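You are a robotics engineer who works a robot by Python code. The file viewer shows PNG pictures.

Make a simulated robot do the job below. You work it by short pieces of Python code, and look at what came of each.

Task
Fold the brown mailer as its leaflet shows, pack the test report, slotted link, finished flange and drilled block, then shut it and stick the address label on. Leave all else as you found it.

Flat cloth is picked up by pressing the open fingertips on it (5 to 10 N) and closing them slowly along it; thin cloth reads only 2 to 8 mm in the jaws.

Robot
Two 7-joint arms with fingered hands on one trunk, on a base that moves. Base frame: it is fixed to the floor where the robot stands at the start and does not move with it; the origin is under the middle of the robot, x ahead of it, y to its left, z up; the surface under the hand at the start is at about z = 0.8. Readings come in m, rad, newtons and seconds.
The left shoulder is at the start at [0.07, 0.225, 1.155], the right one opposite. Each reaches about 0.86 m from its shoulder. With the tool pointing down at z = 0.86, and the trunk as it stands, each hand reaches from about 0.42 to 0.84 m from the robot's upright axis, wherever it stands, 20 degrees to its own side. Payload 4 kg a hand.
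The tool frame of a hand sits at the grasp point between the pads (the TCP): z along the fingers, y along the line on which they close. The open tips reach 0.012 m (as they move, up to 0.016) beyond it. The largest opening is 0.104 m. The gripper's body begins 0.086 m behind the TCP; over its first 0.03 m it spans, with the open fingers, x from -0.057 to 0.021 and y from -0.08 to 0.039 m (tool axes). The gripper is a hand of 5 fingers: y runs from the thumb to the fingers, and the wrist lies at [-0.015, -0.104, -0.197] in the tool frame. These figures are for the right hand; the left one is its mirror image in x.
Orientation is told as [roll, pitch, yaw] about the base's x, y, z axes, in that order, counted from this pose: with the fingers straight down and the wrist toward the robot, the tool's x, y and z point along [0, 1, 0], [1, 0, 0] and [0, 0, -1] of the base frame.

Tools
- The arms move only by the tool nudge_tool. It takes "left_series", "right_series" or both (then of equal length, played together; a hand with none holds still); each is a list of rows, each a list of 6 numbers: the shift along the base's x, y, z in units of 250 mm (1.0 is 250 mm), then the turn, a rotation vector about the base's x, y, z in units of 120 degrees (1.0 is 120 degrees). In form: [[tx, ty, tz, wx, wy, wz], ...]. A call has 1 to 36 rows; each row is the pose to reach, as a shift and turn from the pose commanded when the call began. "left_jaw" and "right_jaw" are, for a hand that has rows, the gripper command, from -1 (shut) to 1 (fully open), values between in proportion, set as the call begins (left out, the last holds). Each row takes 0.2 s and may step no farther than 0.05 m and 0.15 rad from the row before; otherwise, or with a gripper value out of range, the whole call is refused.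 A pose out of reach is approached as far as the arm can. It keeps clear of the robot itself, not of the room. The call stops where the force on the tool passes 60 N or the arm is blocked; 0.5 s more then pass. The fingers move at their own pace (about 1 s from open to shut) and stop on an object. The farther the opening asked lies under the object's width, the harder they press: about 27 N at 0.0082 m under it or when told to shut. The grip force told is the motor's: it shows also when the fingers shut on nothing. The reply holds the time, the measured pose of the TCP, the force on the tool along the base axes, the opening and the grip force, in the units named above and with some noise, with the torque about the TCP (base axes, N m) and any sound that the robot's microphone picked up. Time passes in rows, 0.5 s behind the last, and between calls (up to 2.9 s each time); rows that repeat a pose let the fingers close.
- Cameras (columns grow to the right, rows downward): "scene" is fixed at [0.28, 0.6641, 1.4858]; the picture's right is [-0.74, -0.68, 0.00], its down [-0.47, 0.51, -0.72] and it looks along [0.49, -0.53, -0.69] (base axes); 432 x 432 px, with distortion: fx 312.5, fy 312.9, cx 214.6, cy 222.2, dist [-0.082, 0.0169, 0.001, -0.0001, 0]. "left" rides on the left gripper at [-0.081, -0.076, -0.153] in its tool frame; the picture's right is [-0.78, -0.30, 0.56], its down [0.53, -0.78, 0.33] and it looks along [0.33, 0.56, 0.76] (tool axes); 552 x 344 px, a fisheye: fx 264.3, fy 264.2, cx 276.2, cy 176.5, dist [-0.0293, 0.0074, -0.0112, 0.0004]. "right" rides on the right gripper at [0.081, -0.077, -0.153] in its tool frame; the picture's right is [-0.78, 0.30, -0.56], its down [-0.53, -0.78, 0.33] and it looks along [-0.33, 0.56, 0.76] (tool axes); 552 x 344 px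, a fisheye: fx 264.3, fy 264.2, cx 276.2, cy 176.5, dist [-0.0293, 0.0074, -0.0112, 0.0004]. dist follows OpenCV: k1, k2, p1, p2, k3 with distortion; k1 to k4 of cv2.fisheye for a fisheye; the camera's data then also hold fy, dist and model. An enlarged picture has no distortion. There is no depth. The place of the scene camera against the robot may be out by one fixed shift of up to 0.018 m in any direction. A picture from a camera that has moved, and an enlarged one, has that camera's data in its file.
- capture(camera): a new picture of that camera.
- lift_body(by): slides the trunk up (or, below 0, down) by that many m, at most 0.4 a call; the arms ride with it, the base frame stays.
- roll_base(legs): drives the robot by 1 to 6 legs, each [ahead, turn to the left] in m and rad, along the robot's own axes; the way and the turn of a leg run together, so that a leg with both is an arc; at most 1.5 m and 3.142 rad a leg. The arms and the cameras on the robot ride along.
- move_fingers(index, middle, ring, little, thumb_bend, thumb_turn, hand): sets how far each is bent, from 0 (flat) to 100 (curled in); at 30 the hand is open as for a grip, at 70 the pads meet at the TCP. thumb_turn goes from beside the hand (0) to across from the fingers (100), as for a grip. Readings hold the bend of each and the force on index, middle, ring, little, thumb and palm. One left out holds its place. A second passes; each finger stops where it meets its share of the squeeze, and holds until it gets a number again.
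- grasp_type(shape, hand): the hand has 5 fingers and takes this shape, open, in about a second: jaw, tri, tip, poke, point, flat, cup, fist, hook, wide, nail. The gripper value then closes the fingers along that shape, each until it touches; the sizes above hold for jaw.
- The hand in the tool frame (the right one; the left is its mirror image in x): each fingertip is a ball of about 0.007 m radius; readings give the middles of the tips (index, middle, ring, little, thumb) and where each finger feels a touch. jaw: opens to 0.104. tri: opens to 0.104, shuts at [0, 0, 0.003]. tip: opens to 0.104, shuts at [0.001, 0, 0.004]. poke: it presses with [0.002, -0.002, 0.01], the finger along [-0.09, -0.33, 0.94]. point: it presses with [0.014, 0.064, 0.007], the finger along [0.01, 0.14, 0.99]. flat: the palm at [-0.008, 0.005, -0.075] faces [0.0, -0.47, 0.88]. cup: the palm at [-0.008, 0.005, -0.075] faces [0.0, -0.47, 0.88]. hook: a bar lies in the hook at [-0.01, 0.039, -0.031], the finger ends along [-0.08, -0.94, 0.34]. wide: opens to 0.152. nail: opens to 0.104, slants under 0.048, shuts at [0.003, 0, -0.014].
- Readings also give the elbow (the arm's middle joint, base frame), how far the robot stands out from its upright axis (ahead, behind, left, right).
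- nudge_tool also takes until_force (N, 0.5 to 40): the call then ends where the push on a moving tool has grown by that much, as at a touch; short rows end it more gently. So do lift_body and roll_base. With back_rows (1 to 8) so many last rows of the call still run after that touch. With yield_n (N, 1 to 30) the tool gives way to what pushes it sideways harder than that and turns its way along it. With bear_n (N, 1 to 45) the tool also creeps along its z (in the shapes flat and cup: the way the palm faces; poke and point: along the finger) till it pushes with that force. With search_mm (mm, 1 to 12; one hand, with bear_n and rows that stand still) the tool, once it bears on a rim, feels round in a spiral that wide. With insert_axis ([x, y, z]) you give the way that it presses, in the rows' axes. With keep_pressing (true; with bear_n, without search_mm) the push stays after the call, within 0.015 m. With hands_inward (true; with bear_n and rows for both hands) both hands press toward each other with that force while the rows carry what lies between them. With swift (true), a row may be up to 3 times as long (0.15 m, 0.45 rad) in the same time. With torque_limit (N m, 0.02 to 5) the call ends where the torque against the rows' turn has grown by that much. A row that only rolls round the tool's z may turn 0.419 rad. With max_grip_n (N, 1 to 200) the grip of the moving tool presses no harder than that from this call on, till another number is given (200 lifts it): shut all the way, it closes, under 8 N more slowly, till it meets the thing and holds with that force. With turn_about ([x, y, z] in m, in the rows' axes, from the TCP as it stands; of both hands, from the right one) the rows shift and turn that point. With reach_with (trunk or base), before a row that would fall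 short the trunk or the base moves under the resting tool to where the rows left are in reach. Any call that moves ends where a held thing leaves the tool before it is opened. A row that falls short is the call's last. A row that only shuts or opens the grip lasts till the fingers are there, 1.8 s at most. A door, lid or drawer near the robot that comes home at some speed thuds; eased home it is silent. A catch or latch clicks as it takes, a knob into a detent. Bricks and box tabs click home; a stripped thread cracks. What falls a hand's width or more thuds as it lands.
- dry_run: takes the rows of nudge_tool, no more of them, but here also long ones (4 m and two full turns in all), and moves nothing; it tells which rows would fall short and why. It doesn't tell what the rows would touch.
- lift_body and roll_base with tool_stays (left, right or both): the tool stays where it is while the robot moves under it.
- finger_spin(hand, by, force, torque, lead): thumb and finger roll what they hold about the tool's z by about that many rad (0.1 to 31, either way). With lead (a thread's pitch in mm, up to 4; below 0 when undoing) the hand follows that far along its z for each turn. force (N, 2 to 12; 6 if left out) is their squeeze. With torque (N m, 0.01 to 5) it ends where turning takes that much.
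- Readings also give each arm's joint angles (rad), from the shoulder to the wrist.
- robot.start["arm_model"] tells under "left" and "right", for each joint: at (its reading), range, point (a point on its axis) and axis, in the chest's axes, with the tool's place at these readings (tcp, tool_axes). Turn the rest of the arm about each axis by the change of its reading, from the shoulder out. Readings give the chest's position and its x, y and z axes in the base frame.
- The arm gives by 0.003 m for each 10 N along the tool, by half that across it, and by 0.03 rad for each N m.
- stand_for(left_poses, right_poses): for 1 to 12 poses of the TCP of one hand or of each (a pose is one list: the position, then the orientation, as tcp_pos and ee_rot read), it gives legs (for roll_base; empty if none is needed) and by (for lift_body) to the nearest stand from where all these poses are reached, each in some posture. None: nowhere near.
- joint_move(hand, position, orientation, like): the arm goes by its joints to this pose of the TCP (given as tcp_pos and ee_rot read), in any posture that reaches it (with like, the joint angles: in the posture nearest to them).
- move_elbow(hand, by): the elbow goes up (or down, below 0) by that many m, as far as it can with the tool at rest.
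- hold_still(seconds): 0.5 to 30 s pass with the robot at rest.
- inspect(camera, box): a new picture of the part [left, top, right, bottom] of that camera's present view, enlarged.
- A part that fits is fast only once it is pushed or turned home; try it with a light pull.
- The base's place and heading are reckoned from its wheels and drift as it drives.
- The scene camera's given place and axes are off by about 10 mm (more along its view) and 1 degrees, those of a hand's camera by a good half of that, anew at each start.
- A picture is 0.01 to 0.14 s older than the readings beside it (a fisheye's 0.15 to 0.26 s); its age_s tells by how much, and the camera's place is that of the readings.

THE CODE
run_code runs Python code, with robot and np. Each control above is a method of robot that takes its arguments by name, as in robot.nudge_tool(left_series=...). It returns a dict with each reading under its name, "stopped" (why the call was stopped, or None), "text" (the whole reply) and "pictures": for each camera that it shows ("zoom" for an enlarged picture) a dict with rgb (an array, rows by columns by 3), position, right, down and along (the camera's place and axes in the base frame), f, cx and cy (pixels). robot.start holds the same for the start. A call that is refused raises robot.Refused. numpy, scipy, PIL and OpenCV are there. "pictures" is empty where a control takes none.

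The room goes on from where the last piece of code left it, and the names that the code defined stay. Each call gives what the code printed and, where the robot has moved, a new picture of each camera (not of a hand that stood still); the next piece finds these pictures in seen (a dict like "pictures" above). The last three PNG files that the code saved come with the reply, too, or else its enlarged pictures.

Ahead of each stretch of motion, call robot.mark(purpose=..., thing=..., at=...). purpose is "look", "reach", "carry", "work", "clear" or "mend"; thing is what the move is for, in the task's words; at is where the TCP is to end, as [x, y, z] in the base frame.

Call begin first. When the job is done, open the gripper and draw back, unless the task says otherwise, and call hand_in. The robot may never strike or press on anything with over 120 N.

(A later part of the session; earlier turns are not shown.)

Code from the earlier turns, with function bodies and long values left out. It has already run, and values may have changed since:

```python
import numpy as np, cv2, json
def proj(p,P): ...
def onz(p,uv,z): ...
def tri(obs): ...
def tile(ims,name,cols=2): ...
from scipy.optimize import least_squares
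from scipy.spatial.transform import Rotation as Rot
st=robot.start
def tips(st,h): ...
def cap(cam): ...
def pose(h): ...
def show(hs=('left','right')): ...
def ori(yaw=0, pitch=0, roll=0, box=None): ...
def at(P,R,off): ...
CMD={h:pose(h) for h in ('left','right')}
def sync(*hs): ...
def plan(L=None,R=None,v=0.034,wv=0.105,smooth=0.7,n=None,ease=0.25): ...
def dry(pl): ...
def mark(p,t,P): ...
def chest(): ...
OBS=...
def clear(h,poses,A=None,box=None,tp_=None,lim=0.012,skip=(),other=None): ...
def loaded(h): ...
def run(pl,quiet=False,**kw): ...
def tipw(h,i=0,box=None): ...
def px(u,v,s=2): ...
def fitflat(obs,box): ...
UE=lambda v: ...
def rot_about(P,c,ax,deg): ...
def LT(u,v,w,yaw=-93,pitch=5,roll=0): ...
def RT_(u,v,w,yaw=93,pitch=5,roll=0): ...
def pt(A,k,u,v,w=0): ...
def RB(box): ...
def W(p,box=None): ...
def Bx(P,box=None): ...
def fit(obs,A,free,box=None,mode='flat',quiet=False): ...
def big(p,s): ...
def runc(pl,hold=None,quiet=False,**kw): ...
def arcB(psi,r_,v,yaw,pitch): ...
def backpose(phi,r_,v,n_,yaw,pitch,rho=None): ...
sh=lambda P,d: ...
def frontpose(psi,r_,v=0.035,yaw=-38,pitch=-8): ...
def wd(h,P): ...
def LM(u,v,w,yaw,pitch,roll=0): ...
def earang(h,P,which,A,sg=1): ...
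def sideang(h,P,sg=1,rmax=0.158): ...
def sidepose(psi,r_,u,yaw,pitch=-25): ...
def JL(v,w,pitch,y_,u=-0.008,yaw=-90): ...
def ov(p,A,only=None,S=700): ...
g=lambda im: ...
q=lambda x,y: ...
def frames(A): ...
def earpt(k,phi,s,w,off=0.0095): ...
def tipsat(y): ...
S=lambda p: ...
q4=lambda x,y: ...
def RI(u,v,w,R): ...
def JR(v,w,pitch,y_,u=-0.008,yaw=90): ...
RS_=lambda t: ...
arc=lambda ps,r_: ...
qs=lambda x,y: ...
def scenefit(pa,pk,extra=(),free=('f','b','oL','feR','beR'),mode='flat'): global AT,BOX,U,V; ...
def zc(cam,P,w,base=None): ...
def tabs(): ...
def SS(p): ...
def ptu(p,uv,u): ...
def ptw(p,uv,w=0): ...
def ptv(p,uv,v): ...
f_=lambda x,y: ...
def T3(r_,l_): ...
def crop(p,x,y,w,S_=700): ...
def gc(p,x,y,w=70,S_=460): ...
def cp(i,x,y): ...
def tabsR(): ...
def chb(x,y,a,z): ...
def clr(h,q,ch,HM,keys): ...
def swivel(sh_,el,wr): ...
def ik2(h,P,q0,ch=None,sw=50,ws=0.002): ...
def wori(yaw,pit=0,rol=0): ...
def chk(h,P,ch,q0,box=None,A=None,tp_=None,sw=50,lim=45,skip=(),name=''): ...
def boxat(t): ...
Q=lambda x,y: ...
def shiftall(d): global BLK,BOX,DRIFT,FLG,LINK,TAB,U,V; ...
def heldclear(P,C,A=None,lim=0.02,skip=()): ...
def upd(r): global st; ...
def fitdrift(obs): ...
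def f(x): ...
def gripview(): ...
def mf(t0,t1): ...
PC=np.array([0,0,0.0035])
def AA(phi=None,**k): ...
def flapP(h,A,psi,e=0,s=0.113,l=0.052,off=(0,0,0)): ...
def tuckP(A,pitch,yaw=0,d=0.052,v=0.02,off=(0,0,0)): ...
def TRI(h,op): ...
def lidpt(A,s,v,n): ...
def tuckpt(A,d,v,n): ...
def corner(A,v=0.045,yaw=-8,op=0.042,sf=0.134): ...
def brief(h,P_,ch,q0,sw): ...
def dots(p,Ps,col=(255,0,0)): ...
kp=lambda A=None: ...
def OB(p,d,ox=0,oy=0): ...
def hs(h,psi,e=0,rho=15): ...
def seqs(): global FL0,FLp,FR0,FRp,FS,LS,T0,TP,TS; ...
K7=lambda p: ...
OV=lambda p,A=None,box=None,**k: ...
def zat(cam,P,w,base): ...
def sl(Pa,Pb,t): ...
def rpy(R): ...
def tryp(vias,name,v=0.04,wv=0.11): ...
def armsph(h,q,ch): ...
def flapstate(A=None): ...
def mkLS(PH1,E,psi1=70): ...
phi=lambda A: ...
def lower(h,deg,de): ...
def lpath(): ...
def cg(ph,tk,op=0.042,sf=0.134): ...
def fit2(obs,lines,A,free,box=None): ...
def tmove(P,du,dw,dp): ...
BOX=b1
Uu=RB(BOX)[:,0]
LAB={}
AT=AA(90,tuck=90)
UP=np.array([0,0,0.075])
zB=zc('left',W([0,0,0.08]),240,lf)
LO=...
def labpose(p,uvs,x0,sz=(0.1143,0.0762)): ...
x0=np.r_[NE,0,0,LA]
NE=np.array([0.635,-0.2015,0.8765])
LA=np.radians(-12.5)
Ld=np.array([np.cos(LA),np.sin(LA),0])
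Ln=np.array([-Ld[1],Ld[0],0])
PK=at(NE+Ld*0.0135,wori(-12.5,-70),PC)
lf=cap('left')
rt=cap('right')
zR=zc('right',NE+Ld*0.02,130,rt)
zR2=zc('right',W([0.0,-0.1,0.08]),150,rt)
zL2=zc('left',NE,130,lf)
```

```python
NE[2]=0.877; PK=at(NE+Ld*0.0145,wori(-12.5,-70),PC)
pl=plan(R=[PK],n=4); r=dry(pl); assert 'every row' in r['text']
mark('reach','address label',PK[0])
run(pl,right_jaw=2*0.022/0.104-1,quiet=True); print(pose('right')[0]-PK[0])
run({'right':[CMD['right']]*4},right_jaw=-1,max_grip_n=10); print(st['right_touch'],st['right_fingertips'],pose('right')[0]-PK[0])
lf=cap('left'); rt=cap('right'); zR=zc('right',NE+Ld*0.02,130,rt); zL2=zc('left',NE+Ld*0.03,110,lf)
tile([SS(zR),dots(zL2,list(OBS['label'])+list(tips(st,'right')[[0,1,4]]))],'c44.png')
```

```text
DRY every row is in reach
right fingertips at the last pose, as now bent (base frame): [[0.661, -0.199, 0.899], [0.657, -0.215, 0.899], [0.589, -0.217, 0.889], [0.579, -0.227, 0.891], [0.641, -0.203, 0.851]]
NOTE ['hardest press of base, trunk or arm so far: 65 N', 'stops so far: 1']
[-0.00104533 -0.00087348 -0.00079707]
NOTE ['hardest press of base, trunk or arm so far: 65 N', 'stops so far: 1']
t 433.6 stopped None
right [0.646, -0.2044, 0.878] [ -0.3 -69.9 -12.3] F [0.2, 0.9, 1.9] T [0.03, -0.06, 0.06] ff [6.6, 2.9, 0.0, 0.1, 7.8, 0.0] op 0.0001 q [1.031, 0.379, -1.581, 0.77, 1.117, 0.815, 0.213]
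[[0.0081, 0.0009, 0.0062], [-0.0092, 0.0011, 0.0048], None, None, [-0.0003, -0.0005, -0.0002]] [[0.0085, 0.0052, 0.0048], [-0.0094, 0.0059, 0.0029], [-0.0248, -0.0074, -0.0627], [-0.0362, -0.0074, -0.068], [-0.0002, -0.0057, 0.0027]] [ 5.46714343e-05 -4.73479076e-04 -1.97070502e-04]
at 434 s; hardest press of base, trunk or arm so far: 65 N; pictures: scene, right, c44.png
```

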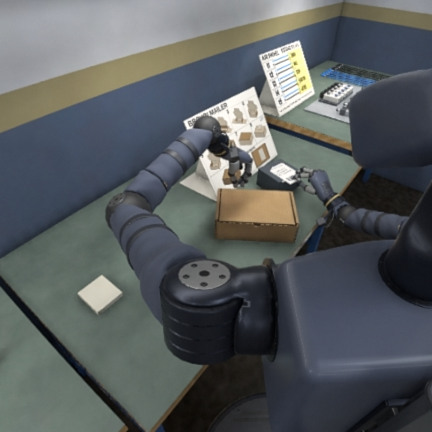

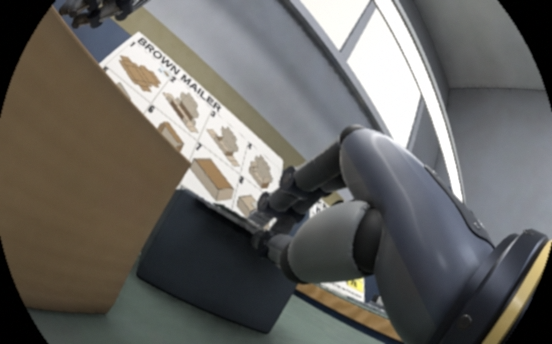

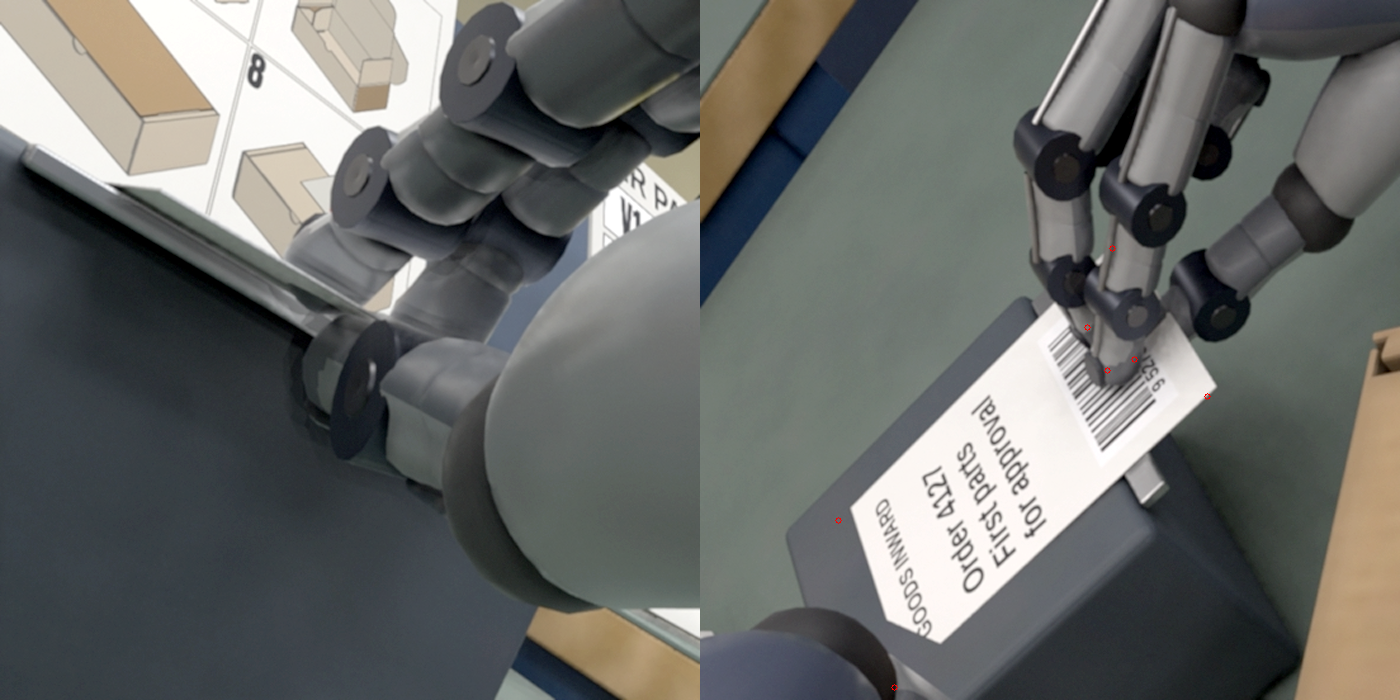

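```python
Rc=CMD['right']; u1=sh(Rc,-Ld*0.015+[0,0,0.008]); u2=sh(Rc,-Ld*0.04+[0,0,0.045]); u3=(Rc[0]-Ld*0.05+Ln*0.012+[0,0,0.085],wori(-16,-71))
pl=plan(R=[u1,u2,u3],n=9,ease=0.7); print(clear('right',pl['right'],AT,lim=0.02,skip=('label',)))
mark('carry','address label',W([-0.042,-0.02,0.107]))
runc(pl); print(st['right_touch'],st['right_fingertips'])
lf=cap('left'); rt=cap('right'); sc=cap('scene'); Pm=pose('right'); ctr=Pm[0]+Pm[1][:,2]*0.045
zR=zc('right',ctr,160,rt); zL2=zc('left',ctr,120,lf); zS=zc('scene',ctr,80,sc)
tile([SS(zR),SS(zL2),SS(zS)],'c45.png')
```

```text
{'stand': (np.float64(17.9), 'index3', 0), 'standfront': (np.float64(17.9), 'index3', 0)}
NOTE ['hardest press of base, trunk or arm so far: 65 N', 'stops so far: 1']
t 435.9 stopped None
left [0.729, 0.0258, 0.9401] [ 2.000e-01  1.000e-01 -1.073e+02] F [-0.1, -0.2, -0.5] T [0.03, 0.0, -0.01] ff [0.1, 0.0, 0.0, 0.0, 0.0, 0.0] op 0.0048 q [1.237, 0.564, -1.061, 1.304, 1.457, -1.204, -0.419]
right [0.5997, -0.1824, 0.9615] [ -0.9 -71.  -15.4] F [-0.2, -0.5, 0.4] T [-0.02, 0.0, -0.02] ff [4.2, 3.8, 0.0, 0.0, 7.9, 0.1] op 0.0001 q [0.984, 0.674, -1.37, 1.37, 1.393, 0.588, -0.246]
[[0.0074, -0.0004, 0.0039], [-0.009, 0.0013, 0.0031], None, None, [-0.0008, -0.0003, 0.0032]] [[0.0083, 0.0043, 0.0043], [-0.0094, 0.0059, 0.0029], [-0.0265, -0.0047, -0.0651], [-0.0368, -0.005, -0.0697], [-0.0002, -0.0057, 0.0027]]
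at 436 s; hardest press of base, trunk or arm so far: 65 N; pictures: scene, right, c45.png
```

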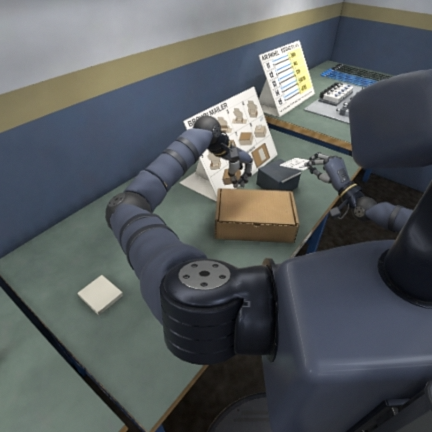

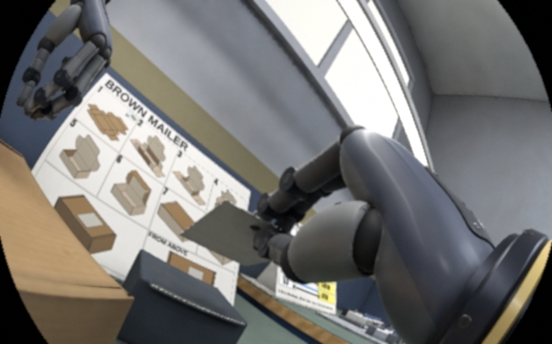

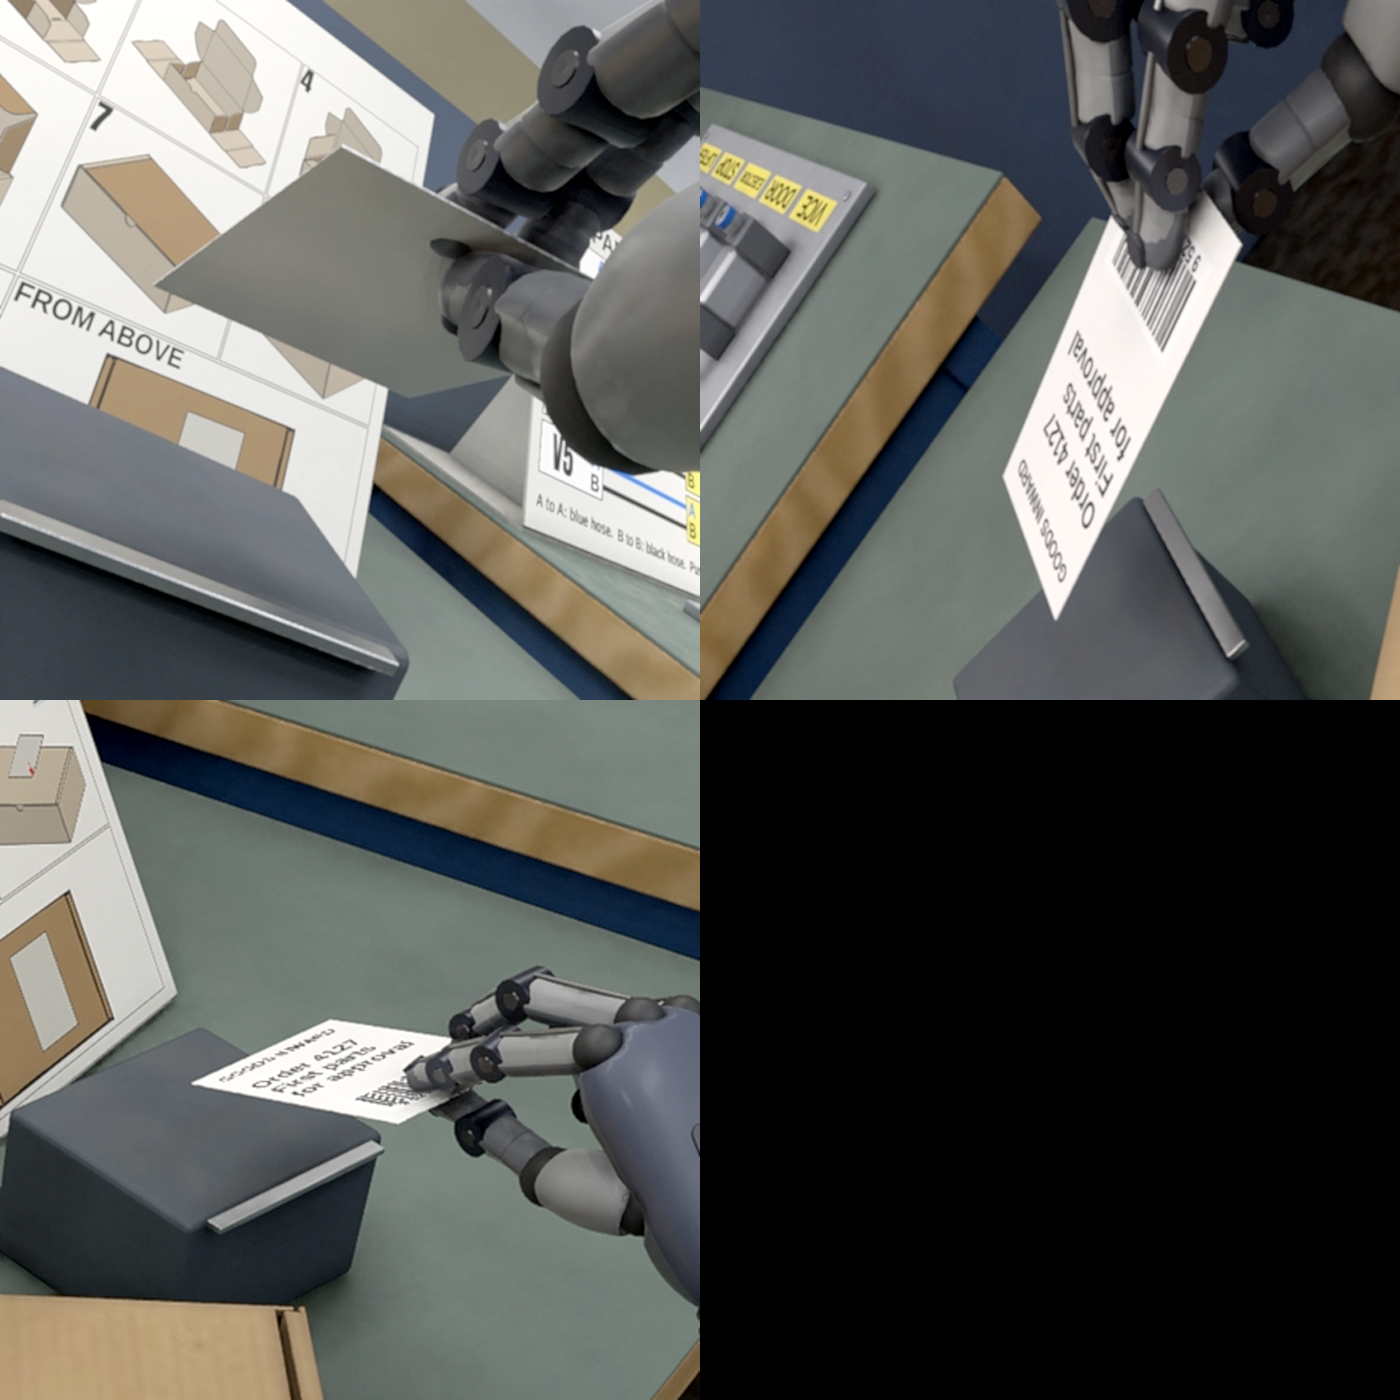

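```python
LQ=np.array([[0.1143,0.0381,0],[0.1143,-0.0381,0],[0,-0.0381,0],[0,0.0381,0]])
x0=np.r_[Pm[0]-Pm[1][:,2]*0.011,0,0.3,LA]
oR=[(zR,0,q(157,286)),(zR,1,q(408,398)),(zR,3,q(343,147))]; oL=[(zL2,0,q(356,619)),(zL2,1,q(303,477)),(zL2,3,q(543,245))]
for o in (oR,oL,oR+oL):
    x=labpose(None,o,x0); Rl=Rot.from_euler('xyz',x[3:]).as_matrix(); print('  in tool',(Pm[1].T@(x[:3]-Pm[0])).round(4),'axis',(Pm[1].T@Rl[:,0]).round(3),'left',(Pm[1].T@Rl[:,1]).round(3))
LT=(Pm[1].T@(x[:3]-Pm[0]),Pm[1].T@Rl)
```

```text
fit [ 0.5943 -0.1817  0.9665] [ -3.8  21.6 -17.8] [-0.  0.  0. -0.  0. -0.]
  in tool [-0.0008  0.003  -0.0068] axis [-0.024 -0.046  0.999] left [ 0.998 -0.053  0.022]
fit [ 0.5867 -0.1813  0.9647] [ -3.5  20.9 -16.7] [ 0. -0.  0.  0.  0. -0.]
  in tool [-0.0026 -0.0012 -0.0132] axis [-0.005 -0.033  0.999] left [ 0.999 -0.053  0.004]
fit [ 0.5872 -0.178   0.9659] [ -3.8  21.  -17.5] [-3.  -1.2  2.5  1.2  2.1 -0.5 -0.8  1.5 -0.  -1.3  1.   2.1]
  in tool [ 0.0007 -0.0002 -0.0139] axis [-0.019 -0.034  0.999] left [ 0.998 -0.054  0.018]
at 436 s; hardest press of base, trunk or arm so far: 65 N; pictures: none, as the robot has not moved
```

```python
LT=(np.array([0.0,0.0,-0.0125]),LT[1]); WL=0.0785
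def labP(far,inc,yaw=0,roll=0):
    Rl=RB(BOX)@Rot.from_euler('xyz',np.radians([roll,inc,yaw])).as_matrix(); ne=W(far)-Rl[:,0]*0.1143
    R=Rl@LT[1].T; return (ne-R@LT[0],R)
def labC(P): return P[0]+(LT[0]+LQ@LT[1].T)@P[1].T
HV_=labP([0.056,-0.021,WL+0.012],17,-0.5); TD=labP([0.056,-0.021,WL],17,-0.5)
print(Bx(HV_[0]),np.degrees(rpy(RB(BOX).T@HV_[1])))
Rc=CMD['right']; via=(W([0.01,-0.10,0.155]),sl(Rc,HV_,0.75)); via2=(W([-0.04,-0.035,0.137]),HV_[1])
pl=plan(R=[via,via2,HV_],v=0.028,ease=0.5); print(len(pl['right']))
ch=chest(); qq=np.array(st['right_joint angles']); OBS.pop('label',None)
for i,P in enumerate(pl['right']): print(i,Bx(P[0]).round(3),'label min w',Bx(labC(P))[:,2].min().round(3),clear('right',[P],AT,lim=0.025,other=[pose('left')]))
for P in (via,HV_,TD): qq=chk('right',P,ch,qq,A=AT,sw=45,lim=35)
dry({'right':pl['right']+[TD,sh(TD,-Uu*0.05)]})
```

```text
[-0.04122689 -0.01993217  0.12068677] [ 12.33704851 -74.6558639  -12.23756579]
9
0 [ 0.1   -0.161  0.161] label min w 0.123 {}
1 [ 0.082 -0.148  0.16 ] label min w 0.123 {}
2 [ 0.058 -0.133  0.158] label min w 0.123 {}
3 [ 0.033 -0.115  0.156] label min w 0.123 {}
4 [ 0.008 -0.094  0.153] label min w 0.121 {}
5 [-0.012 -0.071  0.147] label min w 0.116 {}
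6 [-0.028 -0.049  0.14 ] label min w 0.109 {}
7 [-0.038 -0.032  0.13 ] label min w 0.1 {}
8 [-0.041 -0.02   0.121] label min w 0.091 {'f': (np.float64(18.8), 'thumb1', 0), 'lid': (np.float64(20.8), 'thumb2', 0), 'tuck': (np.float64(20.8), 'thumb2', 0)}
 err 0.0 0.0 d 0.444 sw -45 el [0.12 0.03 0.89] [ 0.52  0.36 -1.06  1.74  1.83  0.98 -1.41] {}
 err 0.0 0.0 d 0.491 sw -45 el [0.2  0.07 0.89] [ 0.6   0.11 -1.36  1.52  1.79  1.42 -1.44] {'table': (26, 'wrist'), 'f': (19, 'thumb1'), 'lid': (21, 'thumb2'), 'tuck': (21, 'thumb2')}
 err 0.0 0.0 d 0.498 sw -45 el [0.2  0.07 0.89] [ 0.59  0.1  -1.37  1.49  1.78  1.42 -1.41] {'table': (14, 'wrist'), 'f': (8, 'thumb1'), 'lid': (9, 'thumb2'), 'tuck': (9, 'thumb2')}
DRY every row is in reach
right fingertips at the last pose, as now bent (base frame): [[0.602, 0.072, 0.912], [0.588, 0.062, 0.913], [0.532, 0.106, 0.919], [0.521, 0.103, 0.92], [0.594, 0.071, 0.902]]
at 436 s; hardest press of base, trunk or arm so far: 65 N; pictures: scene
```

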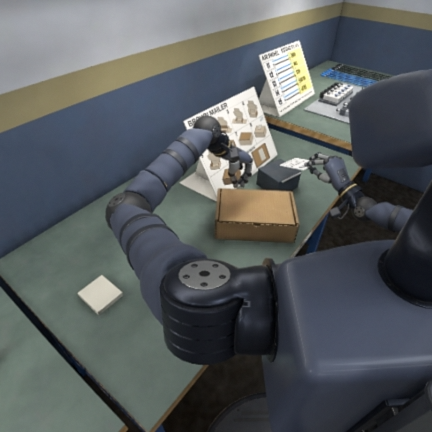

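```python
HV_=labP([0.056,-0.021,WL+0.010],20,-0.5); TD=labP([0.056,-0.021,WL],20,-0.5)
via=(W([0.01,-0.10,0.157]),sl(Rc,HV_,0.75)); via2=(W([-0.038,-0.035,0.14]),HV_[1])
pl=plan(R=[via,via2,HV_],v=0.022,ease=0.6); print(len(pl['right']))
qq=chk('right',TD,ch,qq,A=AT,sw=45,lim=45)
mark('carry','address label',TD[0])
runc(pl); print(st['right_elbow'],pose('right')[0]-HV_[0])
lf=cap('left'); rt=cap('right'); sc=cap('scene'); C_=labC(pose('right'))
zR=zc('right',C_.mean(0),200,rt); zL2=zc('left',W([0,-0.01,0.08]),280,lf); zS=zc('scene',W([0,0,0.08]),100,sc)
tile([dots(zR,C_),dots(zL2,C_),dots(zS,C_),OV(zL2,only=('lid','f','sR','sL'))],'c46.png')
```

```text
11
 err 0.0 0.0 d 0.488 sw -45 el [0.2  0.07 0.89] [ 0.61  0.11 -1.36  1.54  1.85  1.42 -1.46] {'table': (31, 'wrist'), 'f': (14, 'thumb1'), 'lid': (16, 'thumb2'), 'tuck': (16, 'thumb2')}
right off by [ 0.0023  0.001  -0.0026] 0.007
NOTE ['hardest press of base, trunk or arm so far: 65 N', 'stops so far: 1']
t 438.7 stopped None
left [0.729, 0.0257, 0.94] [   0.2    0.2 -107.3] F [0.0, 0.2, -0.6] T [0.01, 0.03, -0.02] ff [0.0, 0.0, 0.0, 0.1, 0.0, 0.0] op 0.0048 q [1.234, 0.565, -1.061, 1.304, 1.456, -1.203, -0.421]
right [0.6258, 0.0326, 0.9227] [  9.2 -71.7 -61.2] F [-0.1, -0.2, 0.0] T [-0.04, -0.04, -0.02] ff [4.4, 3.8, 0.0, 0.0, 8.2, 0.0] op 0.0001 q [0.541, 0.089, -1.272, 1.553, 1.789, 1.34, -1.506]
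[0.1941, 0.082, 0.8831] [ 0.00234695  0.00100051 -0.00263415]
at 439 s; hardest press of base, trunk or arm so far: 65 N; pictures: scene, right, c46.png
```

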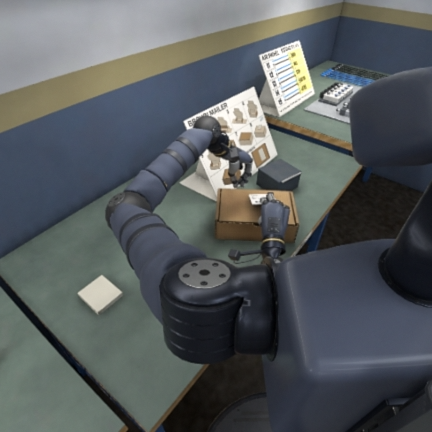

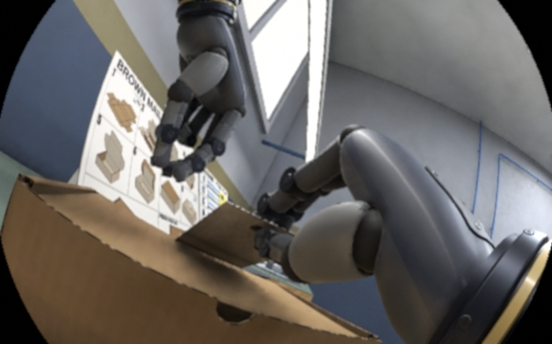

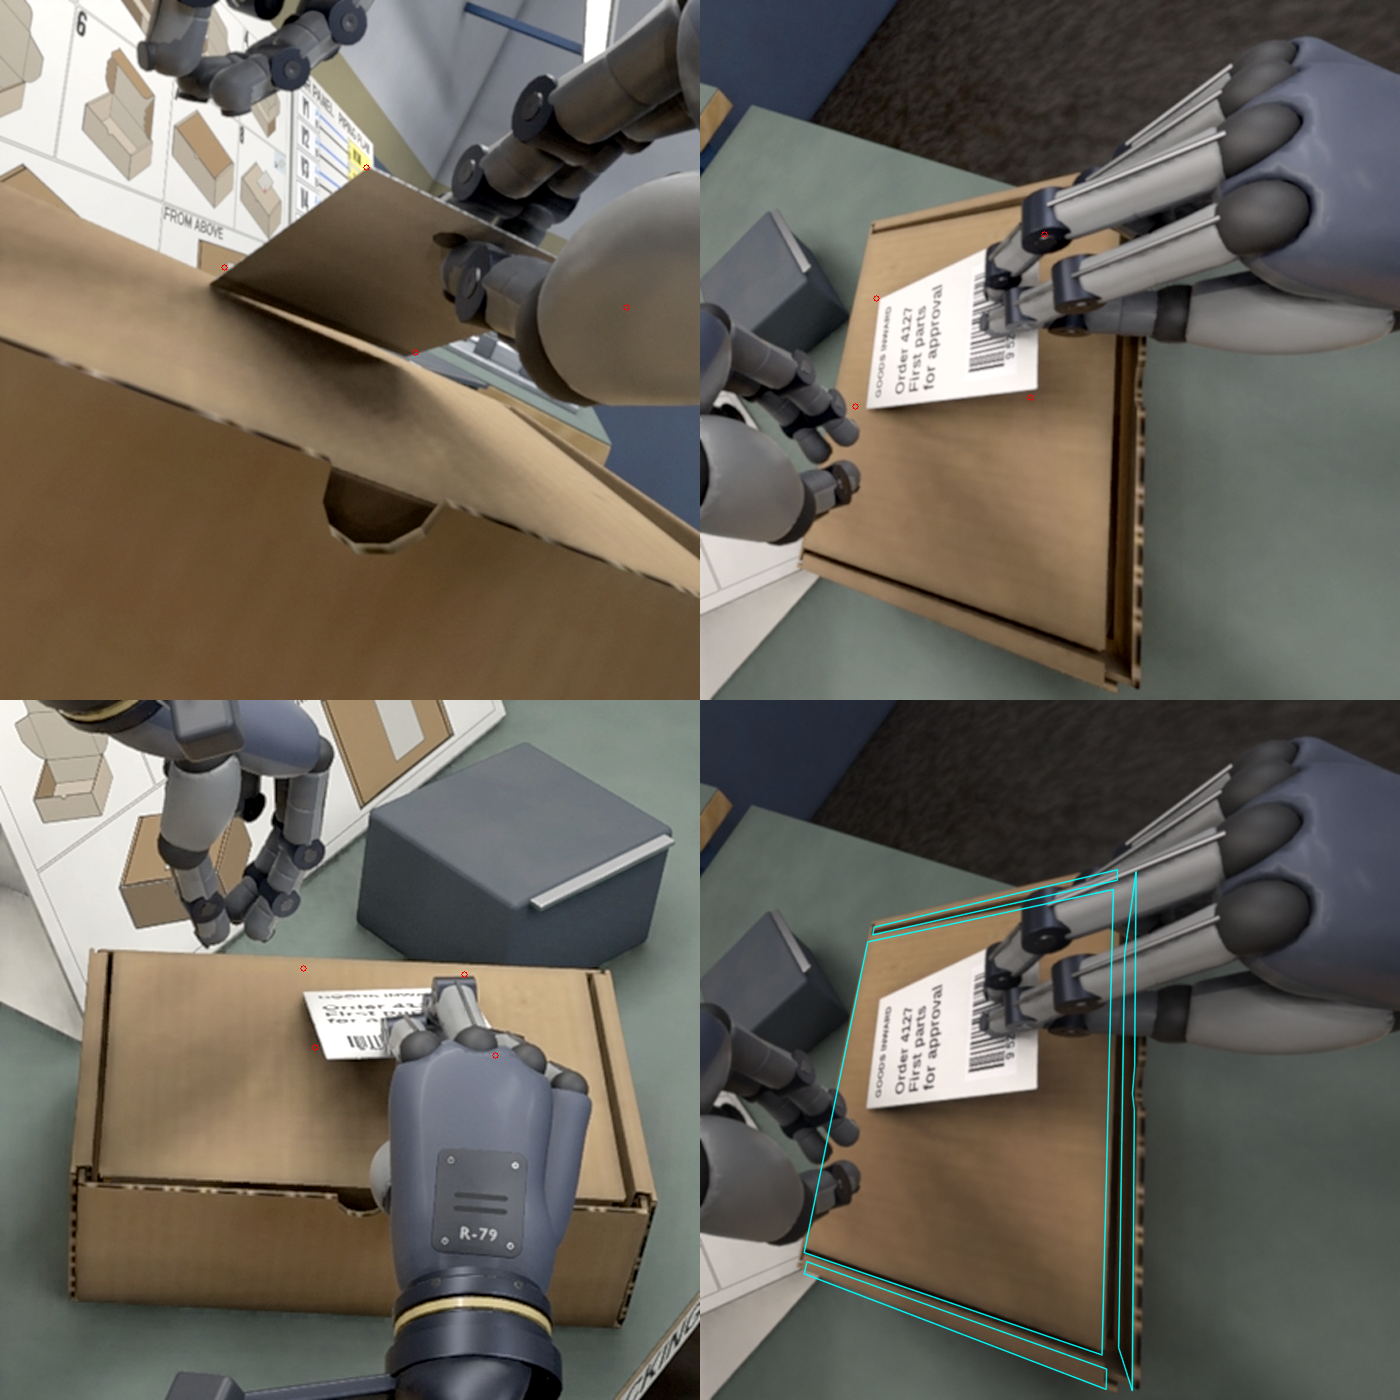

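```python
ZT=0.8016+WL
Bq=np.float32([[0.0775,0.1135],[0.0775,-0.1135],[-0.0775,-0.1135],[-0.0775,0.1135]])
Hs=cv2.getPerspectiveTransform(np.float32([[113,952],[589,969],[627,1201],[103,1173]]),Bq); print('scene fl',cv2.perspectiveTransform(np.float32([[[304,991]]]),Hs))
for nm,uv in (('BR',(173,234)),('BL',(104,550)),('FL',(405,649))): print(nm,Bx(onz(zL2,q(*uv),ZT)).round(4))
for dz in (0,0.004): print(dz,[Bx(onz(zL2,q(*uv),ZT+dz)).round(4).tolist() for uv in ((167,408),(180,298))])
Pm=pose('right'); x0=np.r_[C_[2:].mean(0),0,0.35,BOX['a']]
oR=[(zR,0,q(211,286)),(zR,1,q(411,357)),(zR,3,q(368,168))]; oL=[(zL2,0,q(167,408)),(zL2,1,q(180,298)),(zL2,3,q(338,389))]
for o in (oR,oL,oR+oL):
    x=labpose(None,o,x0); Rl=Rot.from_euler('xyz',x[3:]).as_matrix(); print('  corners',Bx(x[:3]+LQ@Rl.T).round(4).tolist(),'yaw',np.degrees(x[5]-BOX['a']).round(1))
z1=zc('right',C_[:2].mean(0),90,rt); z2=zc('left',C_[:2].mean(0),110,lf); tile([SS(z1),SS(z2)],'c47.png')
```

```text
scene fl [[[0.0534787  0.02096385]]]
BR [ 0.0746 -0.117   0.0785]
BL [0.0786 0.111  0.0785]
FL [-0.076   0.1099  0.0785]
0 [[0.0523, 0.0183, 0.0785], [0.0579, -0.0609, 0.0785]]
0.004 [[0.0498, 0.0193, 0.0825], [0.0554, -0.0585, 0.0825]]
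fit [0.6174 0.0439 0.9283] [ -4.   23.3 -52. ] [ 0.  0. -0. -0.  0. -0.]
  corners [[0.051, 0.0209, 0.0791], [0.0532, -0.0551, 0.0841], [-0.0519, -0.0551, 0.1292], [-0.054, 0.0209, 0.1243]] yaw 0.0
fit [0.6154 0.041  0.9301] [ -3.6  23.8 -51.3] [ 0. -0.  0. -0.  0. -0.]
  corners [[0.0513, 0.0187, 0.0801], [0.0541, -0.0573, 0.0845], [-0.0505, -0.0585, 0.1307], [-0.0533, 0.0175, 0.1263]] yaw 0.7
fit [0.6175 0.042  0.9287] [ -4.1  23.5 -51.8] [ 1.5  0.7  0.4  0.   2.7  0.6 -0.6  1.9 -0.5  1.8 -1.3  5.3]
  corners [[0.0522, 0.0201, 0.079], [0.0546, -0.0559, 0.084], [-0.0502, -0.0562, 0.1297], [-0.0526, 0.0198, 0.1246]] yaw 0.2
at 439 s; hardest press of base, trunk or arm so far: 65 N; pictures: c47.png
```

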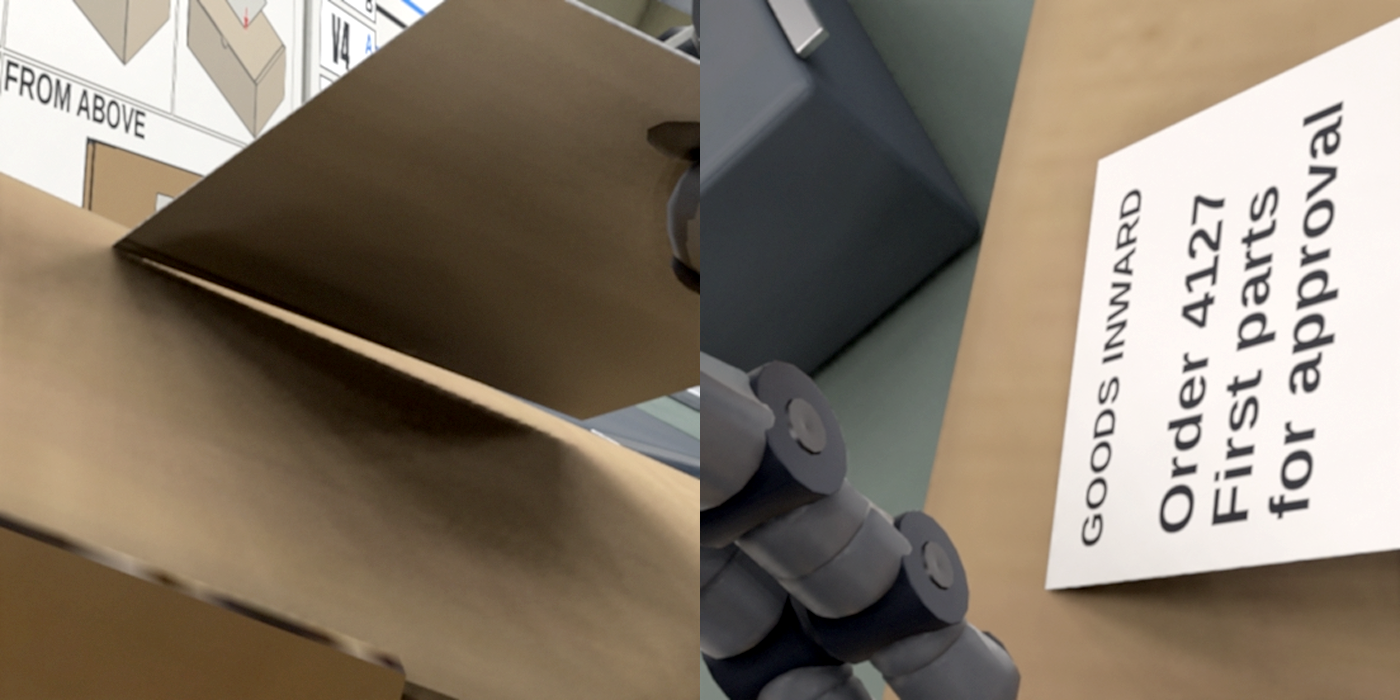

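```python
x=labpose(None,oL,x0); Rl=Rot.from_euler('xyz',x[3:]).as_matrix(); LT=(Pm[1].T@(x[:3]-Pm[0]),Pm[1].T@Rl)
LID=dict(BOX,c=W([-0.0003,-0.003,0]),a=BOX['a']-np.radians(0.7))
_B=BOX; BOX=LID
TD=labP([0.0565,-0.020,WL+0.0012],21.5); LPp=(W([0.0425,-0.020,0.106]),ori(-55,0)); BOX=_B
print(Bx(TD[0])-Bx(Pm[0]),np.degrees(Rot.from_matrix(RB(BOX).T@TD[1]@Pm[1].T@RB(BOX)).as_rotvec()).round(1),Bx(CMD['right'][0])-Bx(Pm[0]))
CMD['right']=Pm
mid=(0.5*(Pm[0]+TD[0])+[0,0,0.002],sl(Pm,TD,0.6))
pl=plan(L=[(W([0.042,-0.005,0.125]),ori(-55,0)),LPp],R=[mid,TD],n=6,smooth=0.3)
print(clear('left',pl['left'],AT,lim=0.025,other=pl['right']),clear('right',pl['right'],AT,lim=0.02))
ch=chest(); chk('right',TD,ch,st['right_joint angles'],A=AT,sw=40,lim=45); chk('left',LPp,ch,st['left_joint angles'],A=AT,sw=50,lim=45)
r=dry(pl); assert 'every row' in r['text']
mark('carry','address label',TD[0])
runc(pl)
lf=cap('left'); rt=cap('right'); sc=cap('scene'); C_=labC(pose('right'))
zR=zc('right',C_.mean(0),160,rt); zL2=zc('left',W([0,-0.01,0.08]),320,lf); zS=zc('scene',W([0,0,0.08]),100,sc)
tile([dots(zR,C_),dots(zL2,C_),dots(zS,C_),OV(zL2,None,LID,only=('lid','f','sR','sL'))],'c48.png')
```

```text
fit [0.6154 0.041  0.9301] [ -3.6  23.8 -51.3] [ 0. -0.  0. -0.  0. -0.]
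[ 0.00190851 -0.00208887 -0.00619345] [ 3.3 -2.3 -2.8] [-0.00065589 -0.00246556  0.00263415]
{'lid': (np.float64(17.6), 'index3', 5)} {'f': (np.float64(14.3), 'thumb1', 5), 'lid': (np.float64(17.0), 'thumb2', 5), 'tuck': (np.float64(17.0), 'thumb2', 5)}
 err 0.0 0.0 d 0.503 sw -40 el [0.2  0.09 0.88] [ 0.56  0.05 -1.31  1.46  1.75  1.43 -1.41] {'table': (23, 'wrist'), 'f': (14, 'thumb1'), 'lid': (17, 'thumb2'), 'tuck': (17, 'thumb2')}
 err 0.0 0.0 d 0.549 sw 50 el [0.68 0.36 1.03] [ 1.09  0.31 -0.86  1.21  1.17 -1.27 -0.4 ] {'b': (29, 'middle3'), 'lid': (18, 'index3')}
DRY every row is in reach
left fingertips at the last pose, as now bent (base frame): [[0.66, -0.041, 0.902], [0.676, -0.046, 0.902], [0.696, -0.035, 0.961], [0.707, -0.038, 0.968], [0.673, -0.025, 0.903]]
right fingertips at the last pose, as now bent (base frame): [[0.633, 0.028, 0.921], [0.62, 0.019, 0.921], [0.565, 0.066, 0.929], [0.553, 0.062, 0.928], [0.624, 0.027, 0.912]]
NOTE ['hardest press of base, trunk or arm so far: 65 N', 'stops so far: 1']
t 440.6 stopped None
left [0.6699, -0.0357, 0.9056] [  -0.2   -0.2 -107.7] F [-0.5, 0.0, -0.4] T [0.02, -0.03, 0.0] ff [0.0, 0.0, 0.0, 0.1, 0.0, 0.1] op 0.0048 q [1.21, 0.372, -1.108, 1.199, 1.353, -1.122, -0.354]
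right [0.6239, 0.028, 0.9174] [ 21.6 -72.8 -75.8] F [0.2, 0.5, 0.2] T [-0.02, -0.02, 0.02] ff [4.2, 4.1, 0.0, 0.0, 8.3, 0.0] op 0.0001 q [0.531, 0.052, -1.267, 1.473, 1.726, 1.395, -1.412]
at 441 s; hardest press of base, trunk or arm so far: 65 N; pictures: scene, right, left, c48.png
```

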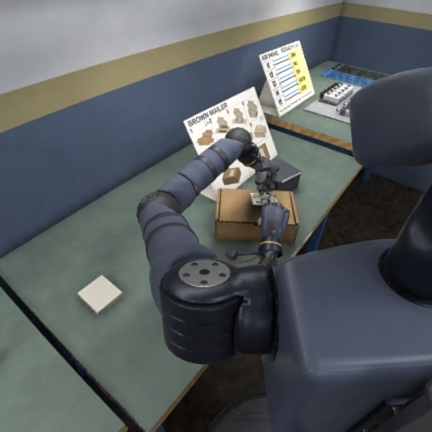

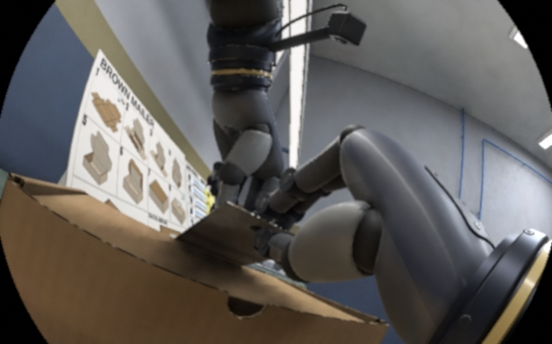

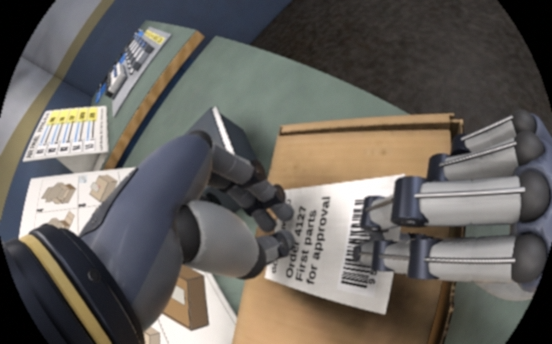

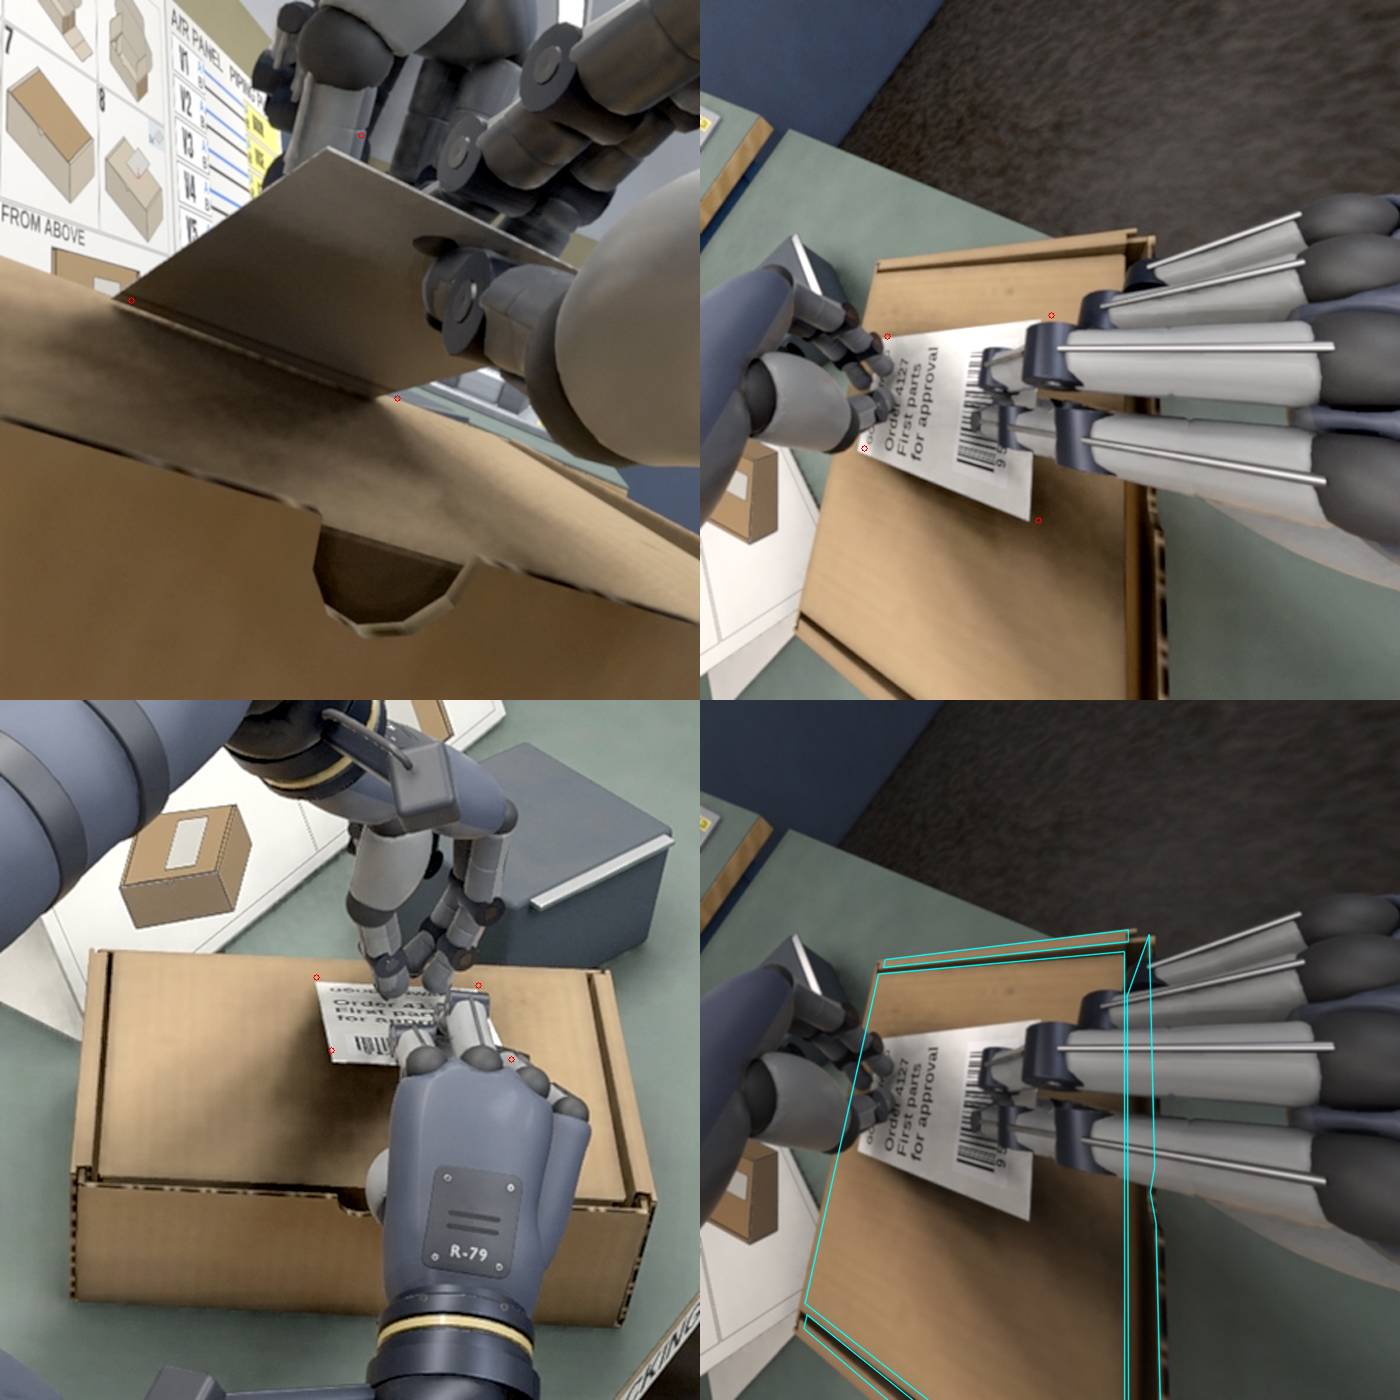

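```python
print('scene fl',cv2.perspectiveTransform(np.float32([[[317,983]]]),Hs))
for nm,uv in (('BR',(177,271)),('BL',(101,611)),('FR',(424,254)),('edge',(425,690))): print(nm,Bx(onz(zL2,q(*uv),ZT),LID).round(4))
print('fl',Bx(onz(zL2,q(158,452),ZT),LID).round(4))
oR=[(zR,0,q(112,299)),(zR,1,q(380,399)),(zR,3,q(329,148))]
x=labpose(None,oR,x0); Rl=Rot.from_euler('xyz',x[3:]).as_matrix(); print('  corners',Bx(x[:3]+LQ@Rl.T,LID).round(4).tolist(),'yaw',np.degrees(x[5]-LID['a']).round(1))
x=labpose(None,oR+[(zL2,0,q(158,452)),(zL2,3,q(330,521))],x0); Rl=Rot.from_euler('xyz',x[3:]).as_matrix(); print('  corners',Bx(x[:3]+LQ@Rl.T,LID).round(4).tolist(),'yaw',np.degrees(x[5]-LID['a']).round(1))
print(Bx(tips(st,'left'),LID)[[0,1,4]].round(4),Bx(tips(st,'right'),LID)[[0,1,4]].round(4))
```

```text
scene fl [[[0.05975033 0.01463547]]]
BR [ 0.0801 -0.1141  0.0785]
BL [0.0797 0.1162 0.0785]
FR [-0.0748 -0.11    0.0785]
edge [-0.0751  0.0684  0.0785]
fl [0.0623 0.0195 0.0785]
fit [0.6169 0.0381 0.9202] [  0.2  20.5 -52.6] [-0.  0. -0.  0.  0. -0.]
  corners [[0.0589, 0.0197, 0.0788], [0.059, -0.0565, 0.0785], [-0.048, -0.0568, 0.1184], [-0.0482, 0.0194, 0.1187]] yaw 0.2
fit [0.6176 0.0357 0.9204] [  0.4  20.7 -52.4] [ 1.   0.1 -1.1 -0.3  0.7  0.6  1.2 -0.2 -1.3  2.1]
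  corners [[0.061, 0.0191, 0.0787], [0.0612, -0.0571, 0.0782], [-0.0457, -0.0577, 0.1186], [-0.0459, 0.0185, 0.119]] yaw 0.3
[[ 0.0409 -0.0336  0.0997]
 [ 0.0552 -0.0231  0.1005]
 [ 0.0377 -0.013   0.1005]] [[-0.0302 -0.0115  0.1196]
 [-0.031  -0.0291  0.1197]
 [-0.0348 -0.0195  0.1099]]
at 441 s; hardest press of base, trunk or arm so far: 65 N; pictures: none, as the robot has not moved
```

```python
Lc=CMD['left']; d1=sh(Lc,[0,0,-0.002]); d2=sh(Lc,[0,0,-0.004])
mark('work','address label',sh(Lc,[0,0,-0.007])[0])
r=run({'left':[d1,d2,d2,d2,d2]},bear_n=3,keep_pressing=True); show(['right']); print(st['left_touch'],Bx(tips(st,'left'),LID)[[0,1,4]].round(4)); print(r['text'][-500:])
rt=cap('right'); zR=zc('right',C_.mean(0),160,rt); lf=cap('left'); zL2=zc('left',W([0,-0.02,0.08]),220,lf); tile([SS(zR),SS(zL2)],'c49.png')
```

```text
NOTE ['hardest press of base, trunk or arm so far: 65 N', 'stops so far: 1']
t 442.0 stopped None
left [0.6699, -0.0354, 0.9031] [-1.000e-01 -2.000e-01 -1.077e+02] F [1.3, -0.3, 5.0] T [0.02, -0.05, -0.02] ff [0.0, 0.1, 0.0, 0.0, 4.4, 0.0] op 0.0028 q [1.206, 0.37, -1.107, 1.197, 1.349, -1.117, -0.356]
t 442.0 stopped None
right [0.6237, 0.028, 0.9173] [ 21.5 -72.7 -75.7] F [-0.7, -0.3, -1.1] T [0.0, 0.01, 0.0] ff [3.8, 3.8, 0.0, 0.0, 8.7, 0.0] op 0.0001 q [0.529, 0.052, -1.267, 1.473, 1.726, 1.395, -1.412]
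[None, None, None, None, [-0.0021, -0.013, 0.0124]] [[ 0.0406 -0.0335  0.0972]
 [ 0.055  -0.0229  0.098 ]
 [ 0.0373 -0.0138  0.0994]]
]
right_joint angles: [0.529, 0.052, -1.267, 1.473, 1.726, 1.395, -1.412]
right_elbow: [0.1993, 0.0983, 0.8813]
left joints allow a turn about the tool's z of: [0.873, -2.618]
trunk travel left (down, up): [-0.657, 0.283]
robot x, y, heading: [0.2083, 0.4231, -0.844]
stands out: [0.717, 0.27, 0.408, 0.308]
chest position: [0.2053, 0.4214, 1.1611]
chest axes: [[0.6635, -0.7482, 0.0001], [0.7482, 0.6635, -0.0001], [0.0, 0.0002, 1.0]]
hardest press of base, trunk or arm so far: 65 N
stops so far: 1
at 442 s; hardest press of base, trunk or arm so far: 65 N; pictures: scene, c49.png
```

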